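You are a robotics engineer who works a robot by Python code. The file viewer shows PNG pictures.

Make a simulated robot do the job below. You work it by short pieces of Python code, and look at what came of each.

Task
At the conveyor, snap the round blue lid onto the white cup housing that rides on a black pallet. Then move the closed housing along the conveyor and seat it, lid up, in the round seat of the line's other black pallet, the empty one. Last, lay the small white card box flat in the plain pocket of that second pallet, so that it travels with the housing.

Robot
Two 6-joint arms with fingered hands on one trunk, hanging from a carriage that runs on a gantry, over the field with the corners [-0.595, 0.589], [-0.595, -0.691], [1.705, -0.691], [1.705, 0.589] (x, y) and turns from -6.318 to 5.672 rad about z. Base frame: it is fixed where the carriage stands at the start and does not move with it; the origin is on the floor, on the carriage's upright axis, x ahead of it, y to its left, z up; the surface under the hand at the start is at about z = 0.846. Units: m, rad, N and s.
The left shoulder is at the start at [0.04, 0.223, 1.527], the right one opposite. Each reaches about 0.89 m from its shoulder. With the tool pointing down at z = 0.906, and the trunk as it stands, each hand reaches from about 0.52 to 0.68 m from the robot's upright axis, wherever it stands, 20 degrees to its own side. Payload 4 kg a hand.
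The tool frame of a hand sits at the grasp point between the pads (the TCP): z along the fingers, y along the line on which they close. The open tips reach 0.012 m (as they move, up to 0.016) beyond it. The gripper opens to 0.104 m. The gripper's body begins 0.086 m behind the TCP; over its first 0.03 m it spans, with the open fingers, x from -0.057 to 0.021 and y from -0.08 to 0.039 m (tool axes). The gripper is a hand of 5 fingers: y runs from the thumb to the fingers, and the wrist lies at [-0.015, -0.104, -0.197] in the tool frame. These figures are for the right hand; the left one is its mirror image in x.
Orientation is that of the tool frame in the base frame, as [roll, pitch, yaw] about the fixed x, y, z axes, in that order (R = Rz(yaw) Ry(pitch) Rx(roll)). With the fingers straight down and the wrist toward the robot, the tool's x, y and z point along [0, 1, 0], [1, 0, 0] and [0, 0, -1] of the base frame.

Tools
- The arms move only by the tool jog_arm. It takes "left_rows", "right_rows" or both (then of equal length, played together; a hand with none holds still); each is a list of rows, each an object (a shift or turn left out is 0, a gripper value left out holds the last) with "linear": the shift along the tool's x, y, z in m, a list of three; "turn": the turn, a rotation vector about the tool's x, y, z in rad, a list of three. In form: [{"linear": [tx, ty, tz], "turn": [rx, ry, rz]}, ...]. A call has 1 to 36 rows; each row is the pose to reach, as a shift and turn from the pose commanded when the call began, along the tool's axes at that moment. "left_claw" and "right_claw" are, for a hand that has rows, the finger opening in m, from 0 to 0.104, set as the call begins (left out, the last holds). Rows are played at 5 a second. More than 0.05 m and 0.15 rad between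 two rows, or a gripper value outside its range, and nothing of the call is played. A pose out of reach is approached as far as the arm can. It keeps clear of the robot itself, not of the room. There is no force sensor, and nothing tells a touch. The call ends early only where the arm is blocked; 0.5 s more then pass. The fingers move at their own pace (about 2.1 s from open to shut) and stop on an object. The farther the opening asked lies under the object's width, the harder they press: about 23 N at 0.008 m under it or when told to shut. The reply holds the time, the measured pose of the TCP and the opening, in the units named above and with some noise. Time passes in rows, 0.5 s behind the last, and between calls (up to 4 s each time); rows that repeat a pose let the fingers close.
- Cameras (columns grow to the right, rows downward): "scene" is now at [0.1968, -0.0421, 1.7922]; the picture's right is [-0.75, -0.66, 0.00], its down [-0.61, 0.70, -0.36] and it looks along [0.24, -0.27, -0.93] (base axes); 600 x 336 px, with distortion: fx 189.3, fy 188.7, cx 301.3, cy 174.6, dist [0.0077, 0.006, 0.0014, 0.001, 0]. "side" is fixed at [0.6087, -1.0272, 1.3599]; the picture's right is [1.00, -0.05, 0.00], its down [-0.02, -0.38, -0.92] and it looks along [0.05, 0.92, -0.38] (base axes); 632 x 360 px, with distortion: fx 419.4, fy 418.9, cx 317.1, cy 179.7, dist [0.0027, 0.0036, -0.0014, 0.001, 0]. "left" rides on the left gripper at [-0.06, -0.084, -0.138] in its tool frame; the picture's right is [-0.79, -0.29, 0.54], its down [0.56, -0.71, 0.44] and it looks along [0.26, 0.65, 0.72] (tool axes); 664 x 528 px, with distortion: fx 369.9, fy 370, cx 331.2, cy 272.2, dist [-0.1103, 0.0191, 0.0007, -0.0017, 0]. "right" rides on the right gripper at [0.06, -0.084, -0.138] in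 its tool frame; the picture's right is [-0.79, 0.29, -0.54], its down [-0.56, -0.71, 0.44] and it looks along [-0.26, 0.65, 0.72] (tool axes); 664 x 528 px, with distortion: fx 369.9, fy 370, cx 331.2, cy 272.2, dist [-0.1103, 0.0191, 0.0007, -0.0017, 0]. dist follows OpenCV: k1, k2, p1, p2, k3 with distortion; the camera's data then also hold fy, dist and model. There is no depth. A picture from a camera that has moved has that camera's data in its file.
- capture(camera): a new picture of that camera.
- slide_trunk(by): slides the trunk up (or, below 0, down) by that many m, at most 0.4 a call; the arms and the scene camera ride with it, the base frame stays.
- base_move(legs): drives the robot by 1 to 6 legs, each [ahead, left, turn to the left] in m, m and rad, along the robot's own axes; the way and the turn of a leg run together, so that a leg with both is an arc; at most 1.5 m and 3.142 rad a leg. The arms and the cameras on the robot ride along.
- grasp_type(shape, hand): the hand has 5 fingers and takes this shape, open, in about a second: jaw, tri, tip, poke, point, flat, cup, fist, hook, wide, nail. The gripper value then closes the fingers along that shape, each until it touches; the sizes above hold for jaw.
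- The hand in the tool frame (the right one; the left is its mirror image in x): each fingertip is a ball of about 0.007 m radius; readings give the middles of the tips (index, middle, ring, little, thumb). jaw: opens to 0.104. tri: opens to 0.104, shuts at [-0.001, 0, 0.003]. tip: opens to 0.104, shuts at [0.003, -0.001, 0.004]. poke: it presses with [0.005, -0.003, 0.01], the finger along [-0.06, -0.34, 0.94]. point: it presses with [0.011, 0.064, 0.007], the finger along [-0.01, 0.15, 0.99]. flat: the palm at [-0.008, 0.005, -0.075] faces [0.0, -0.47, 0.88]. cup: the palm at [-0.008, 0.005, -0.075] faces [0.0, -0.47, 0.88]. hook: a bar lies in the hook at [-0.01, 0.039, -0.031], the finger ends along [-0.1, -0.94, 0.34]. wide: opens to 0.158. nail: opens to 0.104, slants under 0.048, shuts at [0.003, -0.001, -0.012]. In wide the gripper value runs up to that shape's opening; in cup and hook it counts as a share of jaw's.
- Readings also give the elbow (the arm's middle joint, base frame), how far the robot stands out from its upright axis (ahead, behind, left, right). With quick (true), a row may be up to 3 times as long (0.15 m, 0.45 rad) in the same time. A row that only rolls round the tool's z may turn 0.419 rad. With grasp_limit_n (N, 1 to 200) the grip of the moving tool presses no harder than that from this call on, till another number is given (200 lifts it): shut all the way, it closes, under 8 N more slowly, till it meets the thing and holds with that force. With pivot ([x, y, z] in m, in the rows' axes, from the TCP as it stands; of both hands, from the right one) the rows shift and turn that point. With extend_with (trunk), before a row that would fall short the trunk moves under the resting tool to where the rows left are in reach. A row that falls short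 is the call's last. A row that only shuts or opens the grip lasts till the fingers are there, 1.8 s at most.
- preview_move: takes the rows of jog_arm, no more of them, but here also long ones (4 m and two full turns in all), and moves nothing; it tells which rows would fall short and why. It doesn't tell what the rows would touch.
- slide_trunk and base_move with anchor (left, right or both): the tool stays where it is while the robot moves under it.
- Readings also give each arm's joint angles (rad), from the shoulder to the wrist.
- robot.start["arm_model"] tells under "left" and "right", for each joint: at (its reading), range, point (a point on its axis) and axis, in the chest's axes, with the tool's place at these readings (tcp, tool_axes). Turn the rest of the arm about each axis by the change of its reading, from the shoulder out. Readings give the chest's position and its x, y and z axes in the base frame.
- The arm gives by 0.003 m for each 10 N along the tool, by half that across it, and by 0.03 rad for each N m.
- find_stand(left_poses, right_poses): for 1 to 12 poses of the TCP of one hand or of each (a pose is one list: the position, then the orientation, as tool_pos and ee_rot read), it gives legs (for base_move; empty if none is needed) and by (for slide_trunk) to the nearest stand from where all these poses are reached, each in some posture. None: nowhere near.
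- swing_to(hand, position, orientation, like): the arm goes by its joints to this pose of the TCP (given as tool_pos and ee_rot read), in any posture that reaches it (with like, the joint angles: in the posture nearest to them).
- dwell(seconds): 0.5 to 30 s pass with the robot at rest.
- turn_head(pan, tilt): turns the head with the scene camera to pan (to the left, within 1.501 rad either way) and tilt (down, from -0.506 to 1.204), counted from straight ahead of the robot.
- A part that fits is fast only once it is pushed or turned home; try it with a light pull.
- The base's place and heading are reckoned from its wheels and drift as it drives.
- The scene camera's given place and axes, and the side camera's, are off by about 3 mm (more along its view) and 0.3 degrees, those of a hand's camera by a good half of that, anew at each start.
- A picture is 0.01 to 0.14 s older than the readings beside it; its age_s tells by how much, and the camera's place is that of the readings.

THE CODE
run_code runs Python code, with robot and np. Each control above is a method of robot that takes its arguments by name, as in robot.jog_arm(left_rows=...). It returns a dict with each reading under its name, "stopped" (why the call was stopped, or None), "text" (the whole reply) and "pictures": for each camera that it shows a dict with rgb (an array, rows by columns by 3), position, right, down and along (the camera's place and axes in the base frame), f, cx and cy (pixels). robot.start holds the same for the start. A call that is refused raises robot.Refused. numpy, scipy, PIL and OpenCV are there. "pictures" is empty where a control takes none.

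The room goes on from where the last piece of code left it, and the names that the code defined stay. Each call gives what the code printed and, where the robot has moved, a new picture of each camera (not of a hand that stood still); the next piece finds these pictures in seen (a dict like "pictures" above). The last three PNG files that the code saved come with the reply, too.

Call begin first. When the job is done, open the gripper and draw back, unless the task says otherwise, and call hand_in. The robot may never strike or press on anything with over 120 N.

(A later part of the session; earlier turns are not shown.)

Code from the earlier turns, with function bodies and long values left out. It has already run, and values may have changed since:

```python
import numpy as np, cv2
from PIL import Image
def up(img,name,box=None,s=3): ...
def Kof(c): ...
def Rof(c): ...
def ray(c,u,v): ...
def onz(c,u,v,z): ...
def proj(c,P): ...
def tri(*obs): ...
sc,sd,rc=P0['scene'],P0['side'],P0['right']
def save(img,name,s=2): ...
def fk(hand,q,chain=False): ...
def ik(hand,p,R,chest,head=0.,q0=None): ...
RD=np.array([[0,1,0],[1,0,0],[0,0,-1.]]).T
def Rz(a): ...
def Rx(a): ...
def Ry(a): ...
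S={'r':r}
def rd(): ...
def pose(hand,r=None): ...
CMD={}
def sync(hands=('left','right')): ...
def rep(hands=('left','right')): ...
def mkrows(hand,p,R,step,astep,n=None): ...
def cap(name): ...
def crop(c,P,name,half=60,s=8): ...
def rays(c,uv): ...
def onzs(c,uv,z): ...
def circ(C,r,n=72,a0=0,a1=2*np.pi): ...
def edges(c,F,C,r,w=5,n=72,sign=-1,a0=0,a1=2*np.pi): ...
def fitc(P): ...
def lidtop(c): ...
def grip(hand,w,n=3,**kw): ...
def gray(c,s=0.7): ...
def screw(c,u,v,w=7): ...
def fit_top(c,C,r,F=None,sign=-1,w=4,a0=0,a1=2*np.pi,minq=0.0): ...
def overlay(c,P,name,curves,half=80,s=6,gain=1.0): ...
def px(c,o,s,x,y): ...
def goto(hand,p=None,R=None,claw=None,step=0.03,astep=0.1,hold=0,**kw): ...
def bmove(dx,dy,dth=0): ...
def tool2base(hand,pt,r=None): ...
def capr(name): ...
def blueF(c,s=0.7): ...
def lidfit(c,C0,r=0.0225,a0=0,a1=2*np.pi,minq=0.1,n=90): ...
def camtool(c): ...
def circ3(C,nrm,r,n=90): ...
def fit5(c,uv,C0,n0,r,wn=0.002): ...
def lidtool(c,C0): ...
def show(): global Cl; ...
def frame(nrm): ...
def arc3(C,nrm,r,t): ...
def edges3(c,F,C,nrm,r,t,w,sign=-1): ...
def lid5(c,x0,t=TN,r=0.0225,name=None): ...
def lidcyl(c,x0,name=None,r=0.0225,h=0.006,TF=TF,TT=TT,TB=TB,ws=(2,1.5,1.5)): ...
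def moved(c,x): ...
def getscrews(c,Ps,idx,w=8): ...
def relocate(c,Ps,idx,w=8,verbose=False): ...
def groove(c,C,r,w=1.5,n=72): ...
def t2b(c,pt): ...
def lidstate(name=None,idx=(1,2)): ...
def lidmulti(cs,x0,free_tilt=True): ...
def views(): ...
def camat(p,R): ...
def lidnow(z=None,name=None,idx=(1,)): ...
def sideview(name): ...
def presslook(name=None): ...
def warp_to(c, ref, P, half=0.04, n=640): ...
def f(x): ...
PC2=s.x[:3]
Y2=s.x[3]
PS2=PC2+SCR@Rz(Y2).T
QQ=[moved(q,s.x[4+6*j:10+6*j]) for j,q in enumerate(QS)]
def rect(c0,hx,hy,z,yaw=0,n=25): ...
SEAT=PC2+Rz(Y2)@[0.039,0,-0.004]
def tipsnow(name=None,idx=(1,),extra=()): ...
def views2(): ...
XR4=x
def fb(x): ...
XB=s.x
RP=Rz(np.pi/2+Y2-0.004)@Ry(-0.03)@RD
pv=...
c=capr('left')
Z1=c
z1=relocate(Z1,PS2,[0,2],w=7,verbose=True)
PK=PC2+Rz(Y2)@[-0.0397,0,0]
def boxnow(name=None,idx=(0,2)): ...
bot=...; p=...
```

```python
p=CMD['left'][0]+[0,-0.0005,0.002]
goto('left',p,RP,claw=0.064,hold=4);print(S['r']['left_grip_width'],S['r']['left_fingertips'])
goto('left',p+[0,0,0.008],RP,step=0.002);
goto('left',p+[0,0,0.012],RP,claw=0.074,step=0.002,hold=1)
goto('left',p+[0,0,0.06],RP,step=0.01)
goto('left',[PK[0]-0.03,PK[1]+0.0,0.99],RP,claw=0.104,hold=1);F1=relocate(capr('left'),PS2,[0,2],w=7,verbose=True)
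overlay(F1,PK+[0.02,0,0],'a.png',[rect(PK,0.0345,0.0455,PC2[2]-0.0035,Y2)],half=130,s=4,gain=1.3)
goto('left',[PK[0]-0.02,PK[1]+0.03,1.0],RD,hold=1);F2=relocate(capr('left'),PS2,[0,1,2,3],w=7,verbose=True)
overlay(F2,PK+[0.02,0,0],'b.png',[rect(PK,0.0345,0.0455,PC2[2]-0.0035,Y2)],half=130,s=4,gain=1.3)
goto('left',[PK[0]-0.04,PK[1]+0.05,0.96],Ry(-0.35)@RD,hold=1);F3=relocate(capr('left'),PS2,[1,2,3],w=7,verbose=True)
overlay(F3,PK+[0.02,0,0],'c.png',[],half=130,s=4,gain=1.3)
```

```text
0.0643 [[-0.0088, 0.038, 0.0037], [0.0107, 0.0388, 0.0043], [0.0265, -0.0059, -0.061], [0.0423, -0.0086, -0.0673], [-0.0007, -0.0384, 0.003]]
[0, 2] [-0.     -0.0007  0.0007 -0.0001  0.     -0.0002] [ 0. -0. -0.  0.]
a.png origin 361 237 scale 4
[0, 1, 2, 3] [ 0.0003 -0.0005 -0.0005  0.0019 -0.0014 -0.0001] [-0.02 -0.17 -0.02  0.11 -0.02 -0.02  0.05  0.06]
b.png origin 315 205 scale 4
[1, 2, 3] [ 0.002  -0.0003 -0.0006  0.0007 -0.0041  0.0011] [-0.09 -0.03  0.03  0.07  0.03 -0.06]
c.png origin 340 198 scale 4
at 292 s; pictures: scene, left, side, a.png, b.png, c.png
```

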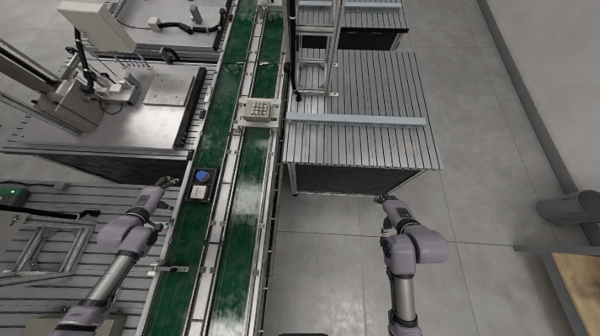

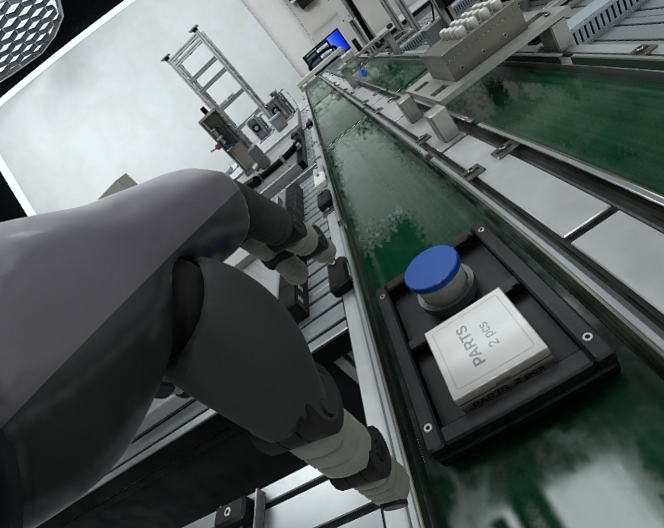

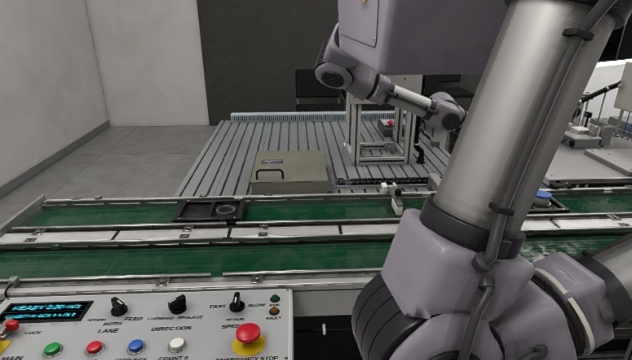

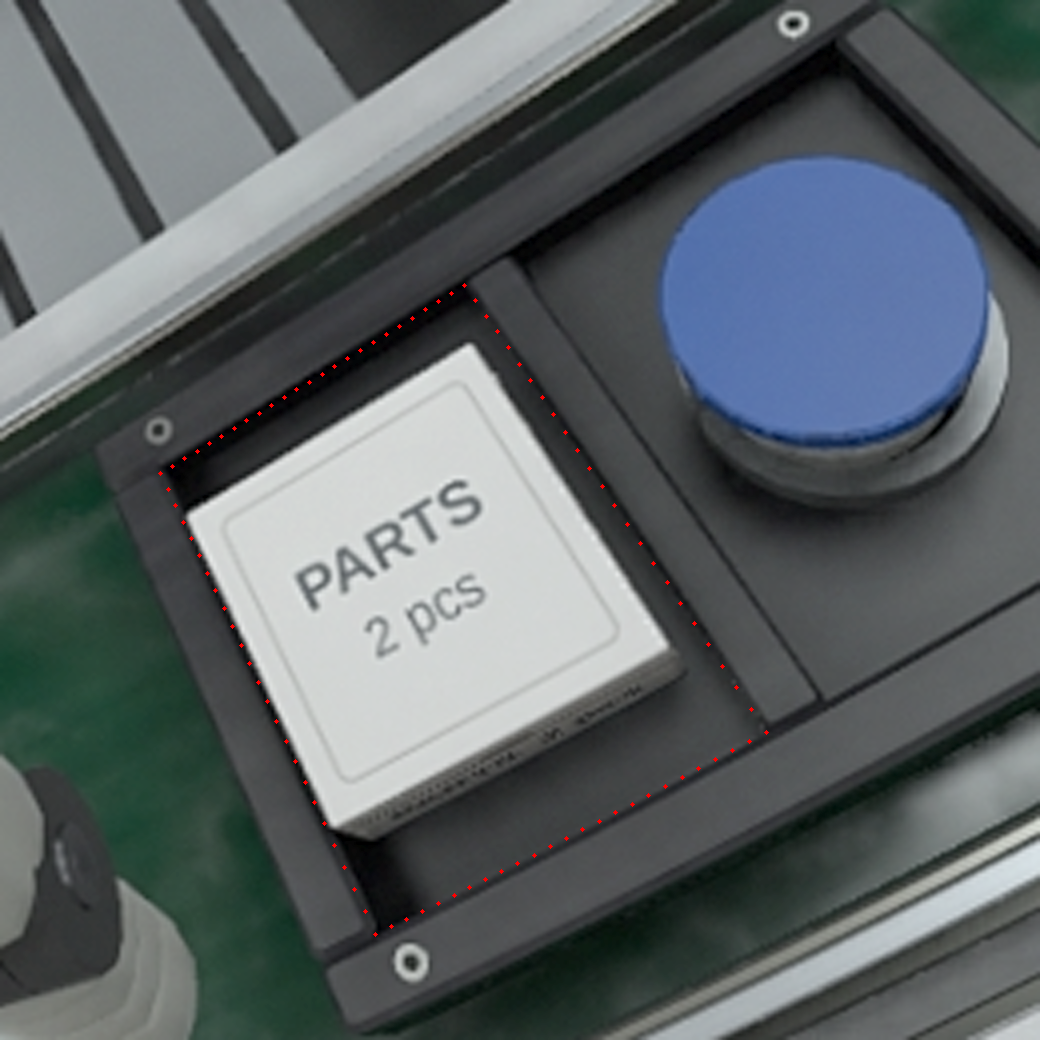

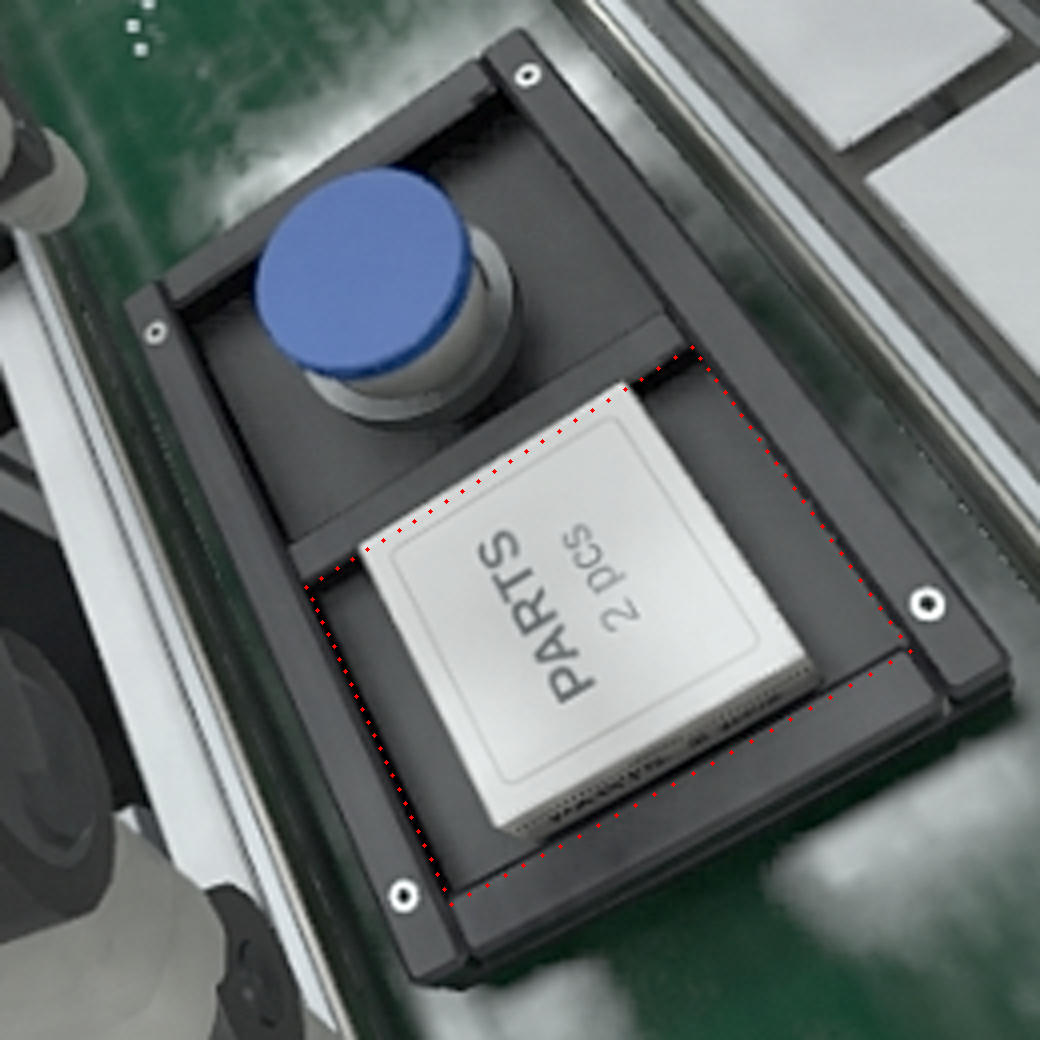

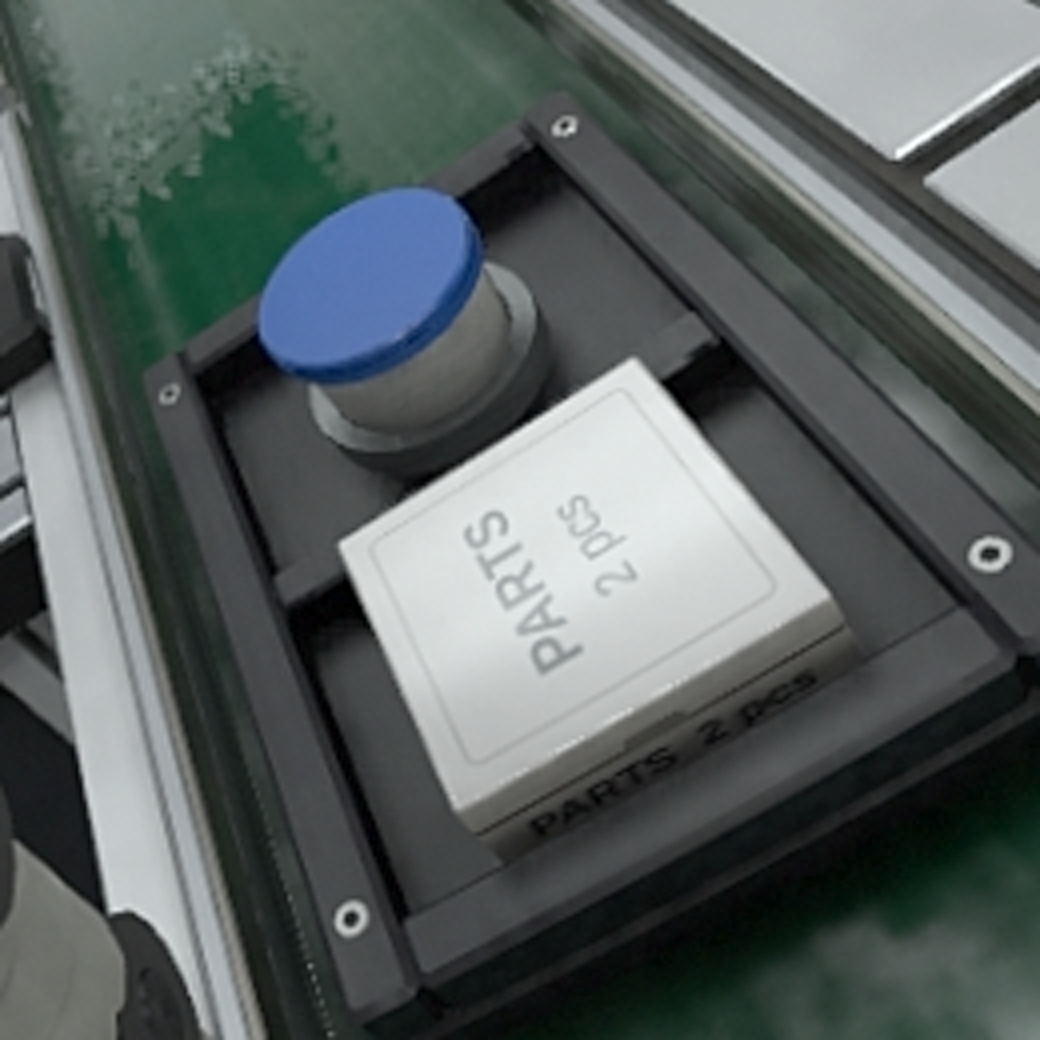

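```python
cs=[(F1,(361,237),[(472,343),(670,649),(332,827),(186,516)]),
    (F2,(315,205),[(359,548),(622,383),(808,657),(501,826)]),
    (F3,(340,198),[(338,543),(634,358),(831,597),(458,810)])]
for i in range(4):
    P,e=tri(*[px(c,o,4,*q[i]) for c,o,q in cs]);print('box top corner',Rz(-Y2)@(P-PK),e)
x,e=lidmulti([F1,F2,F3],XR4,free_tilt=False);x,e=lidmulti([F1,F2,F3],x);print('lid',x[:3]-SEAT,'tilt',x[4:],e)
goto('left',[1.17,-0.12,1.05],RD)
goto('left',[1.17,-0.20,1.15],RD)
bx,by,bh=S['r']['robot x, y, heading']
d=Rz(-bh)@np.array([-0.25-bx,-0.35-by,0])
bmove(d[0],d[1],0);rep()
s=cap('side')
im=np.vstack([cv2.resize(q['rgb'][170:360],None,fx=3,fy=3,interpolation=cv2.INTER_CUBIC) for q in (sd,s)]);Image.fromarray(im).save('a.png')
```

```text
box top corner [0.0296 0.0286 0.0096] [0.0002, 0.0004, 0.0003]
box top corner [ 0.0294 -0.0308  0.0096] [0.0003, 0.0002, 0.0002]
box top corner [-0.0303 -0.0308  0.0098] [0.0002, 0.0003, 0.0002]
box top corner [-0.0302  0.0281  0.0102] [0.0003, 0.0004, 0.0001]
lid [-0.0013  0.0001  0.0252] tilt [-0.0123 -0.0003] 0.00011631506544199956
left [ 0.1507 -0.0276  1.1495] [3.141 0.001 1.585] w 0.1008 q [ 0.099  0.236  0.     2.403  0.239 -1.833  0.145] | cmd-meas [0. 0. 0.]
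right [ 0.0902 -0.6121  1.02  ] [-3.141 -0.004  1.637] w 0.1039 q [-0.435  0.098  0.     2.405  0.051 -1.323  0.075] | cmd-meas [0. 0. 0.]
t 300.8 base [-0.2558, -0.3493, 0.067] chest [-0.2551, -0.352, 1.4465] stopped None
at 301 s; pictures: scene, right, left, side, a.png
```

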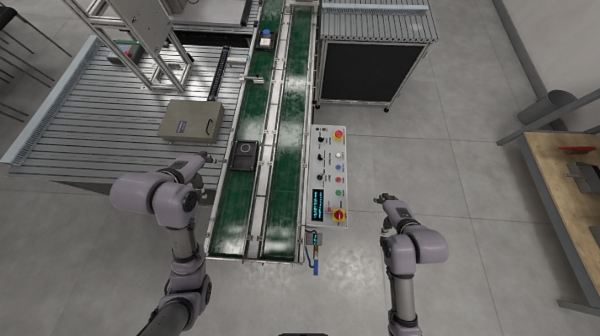

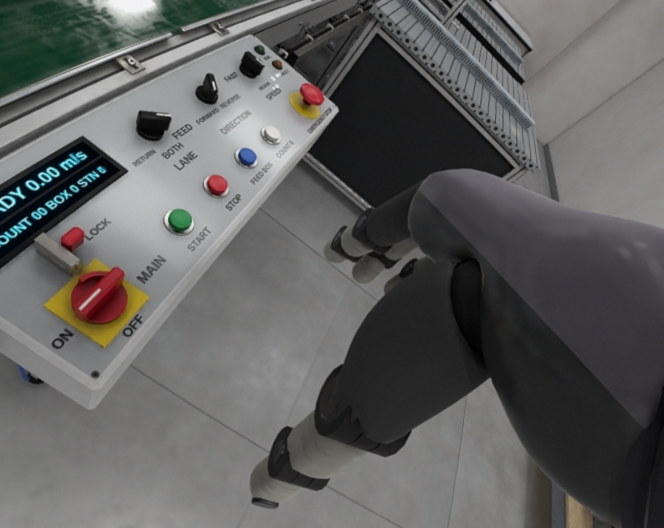

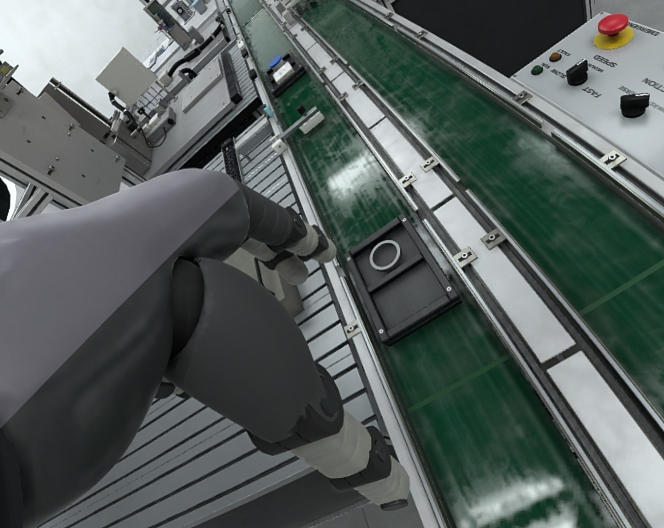

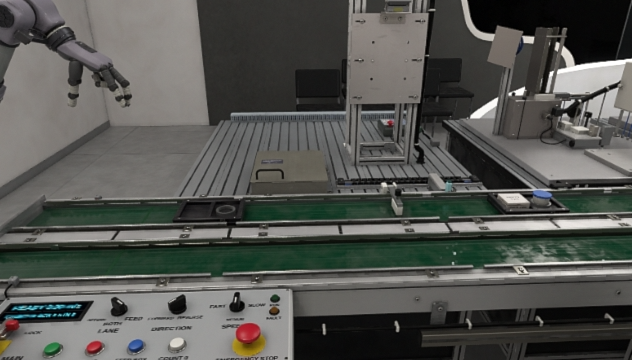

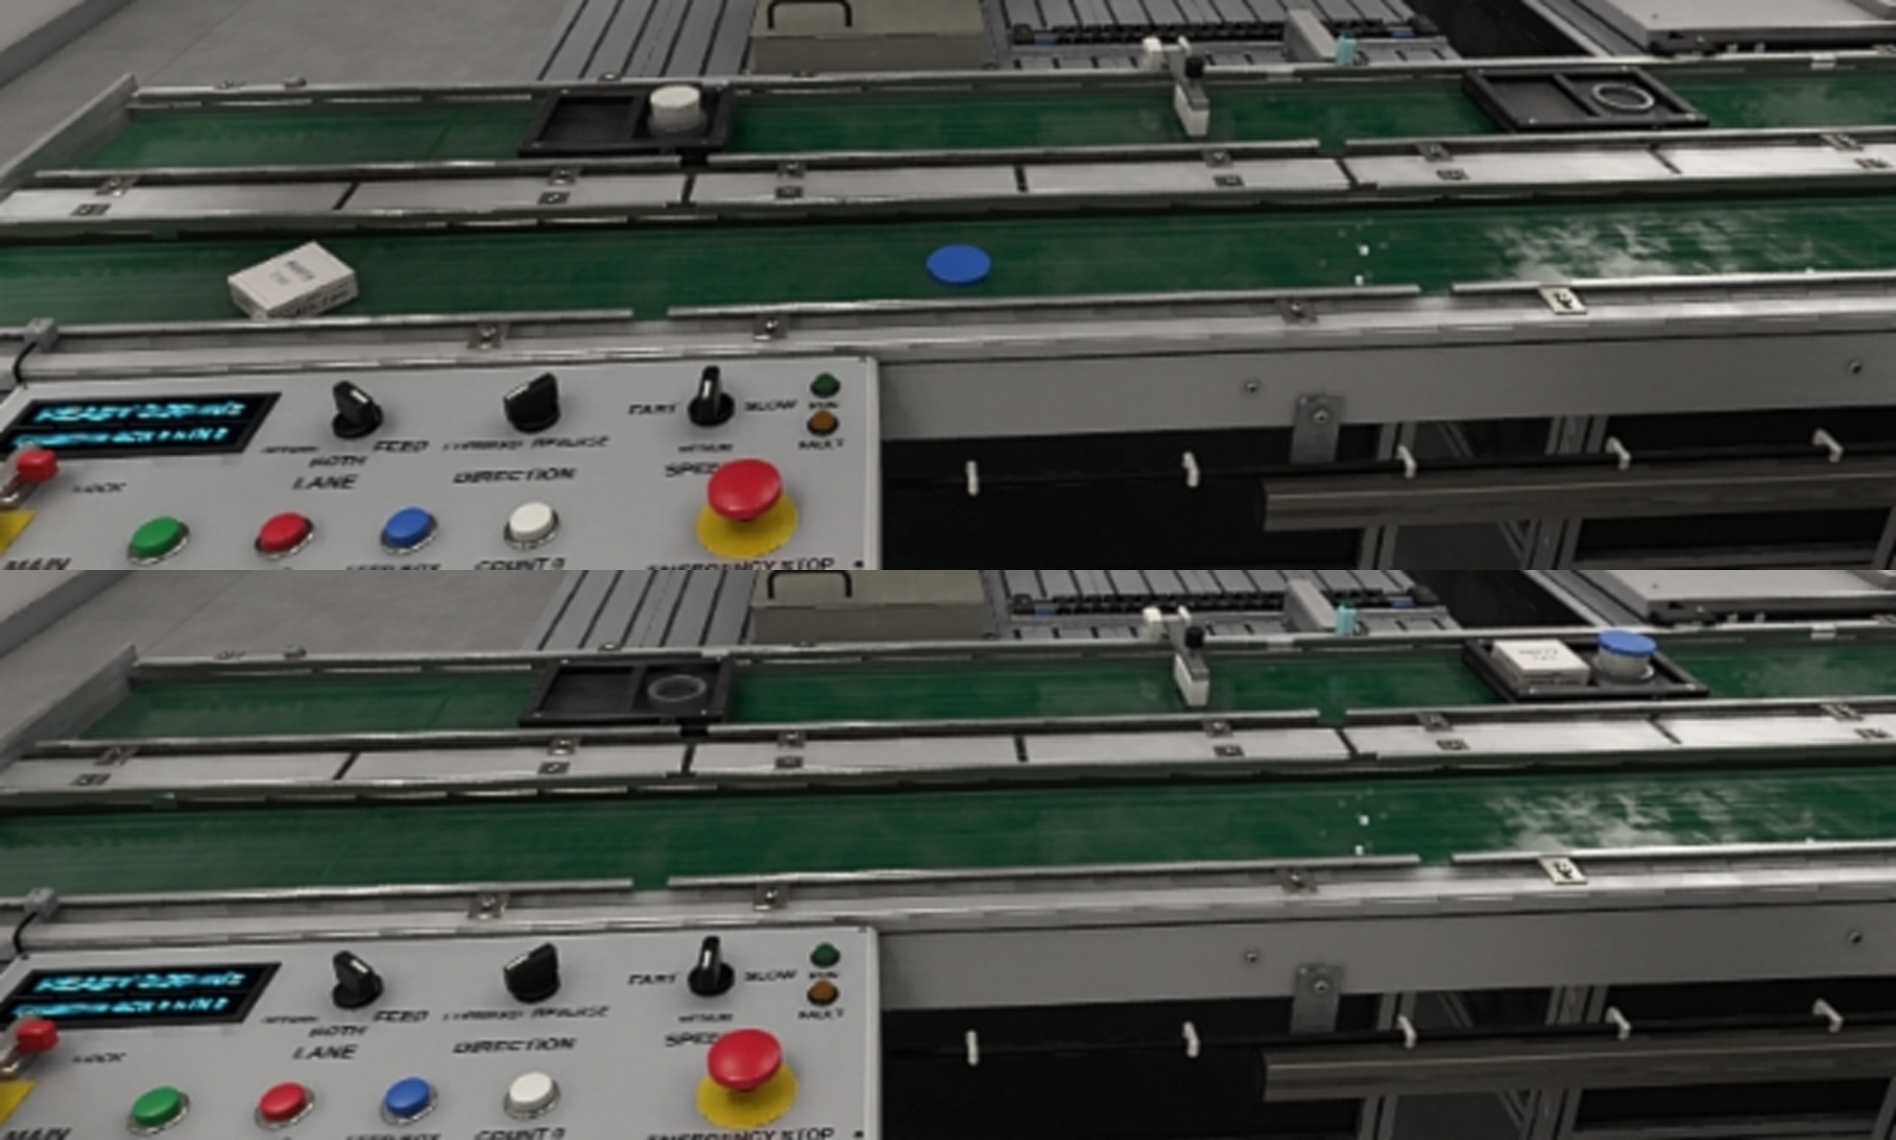

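Request:
hand_in()

```text
Handed in.
```

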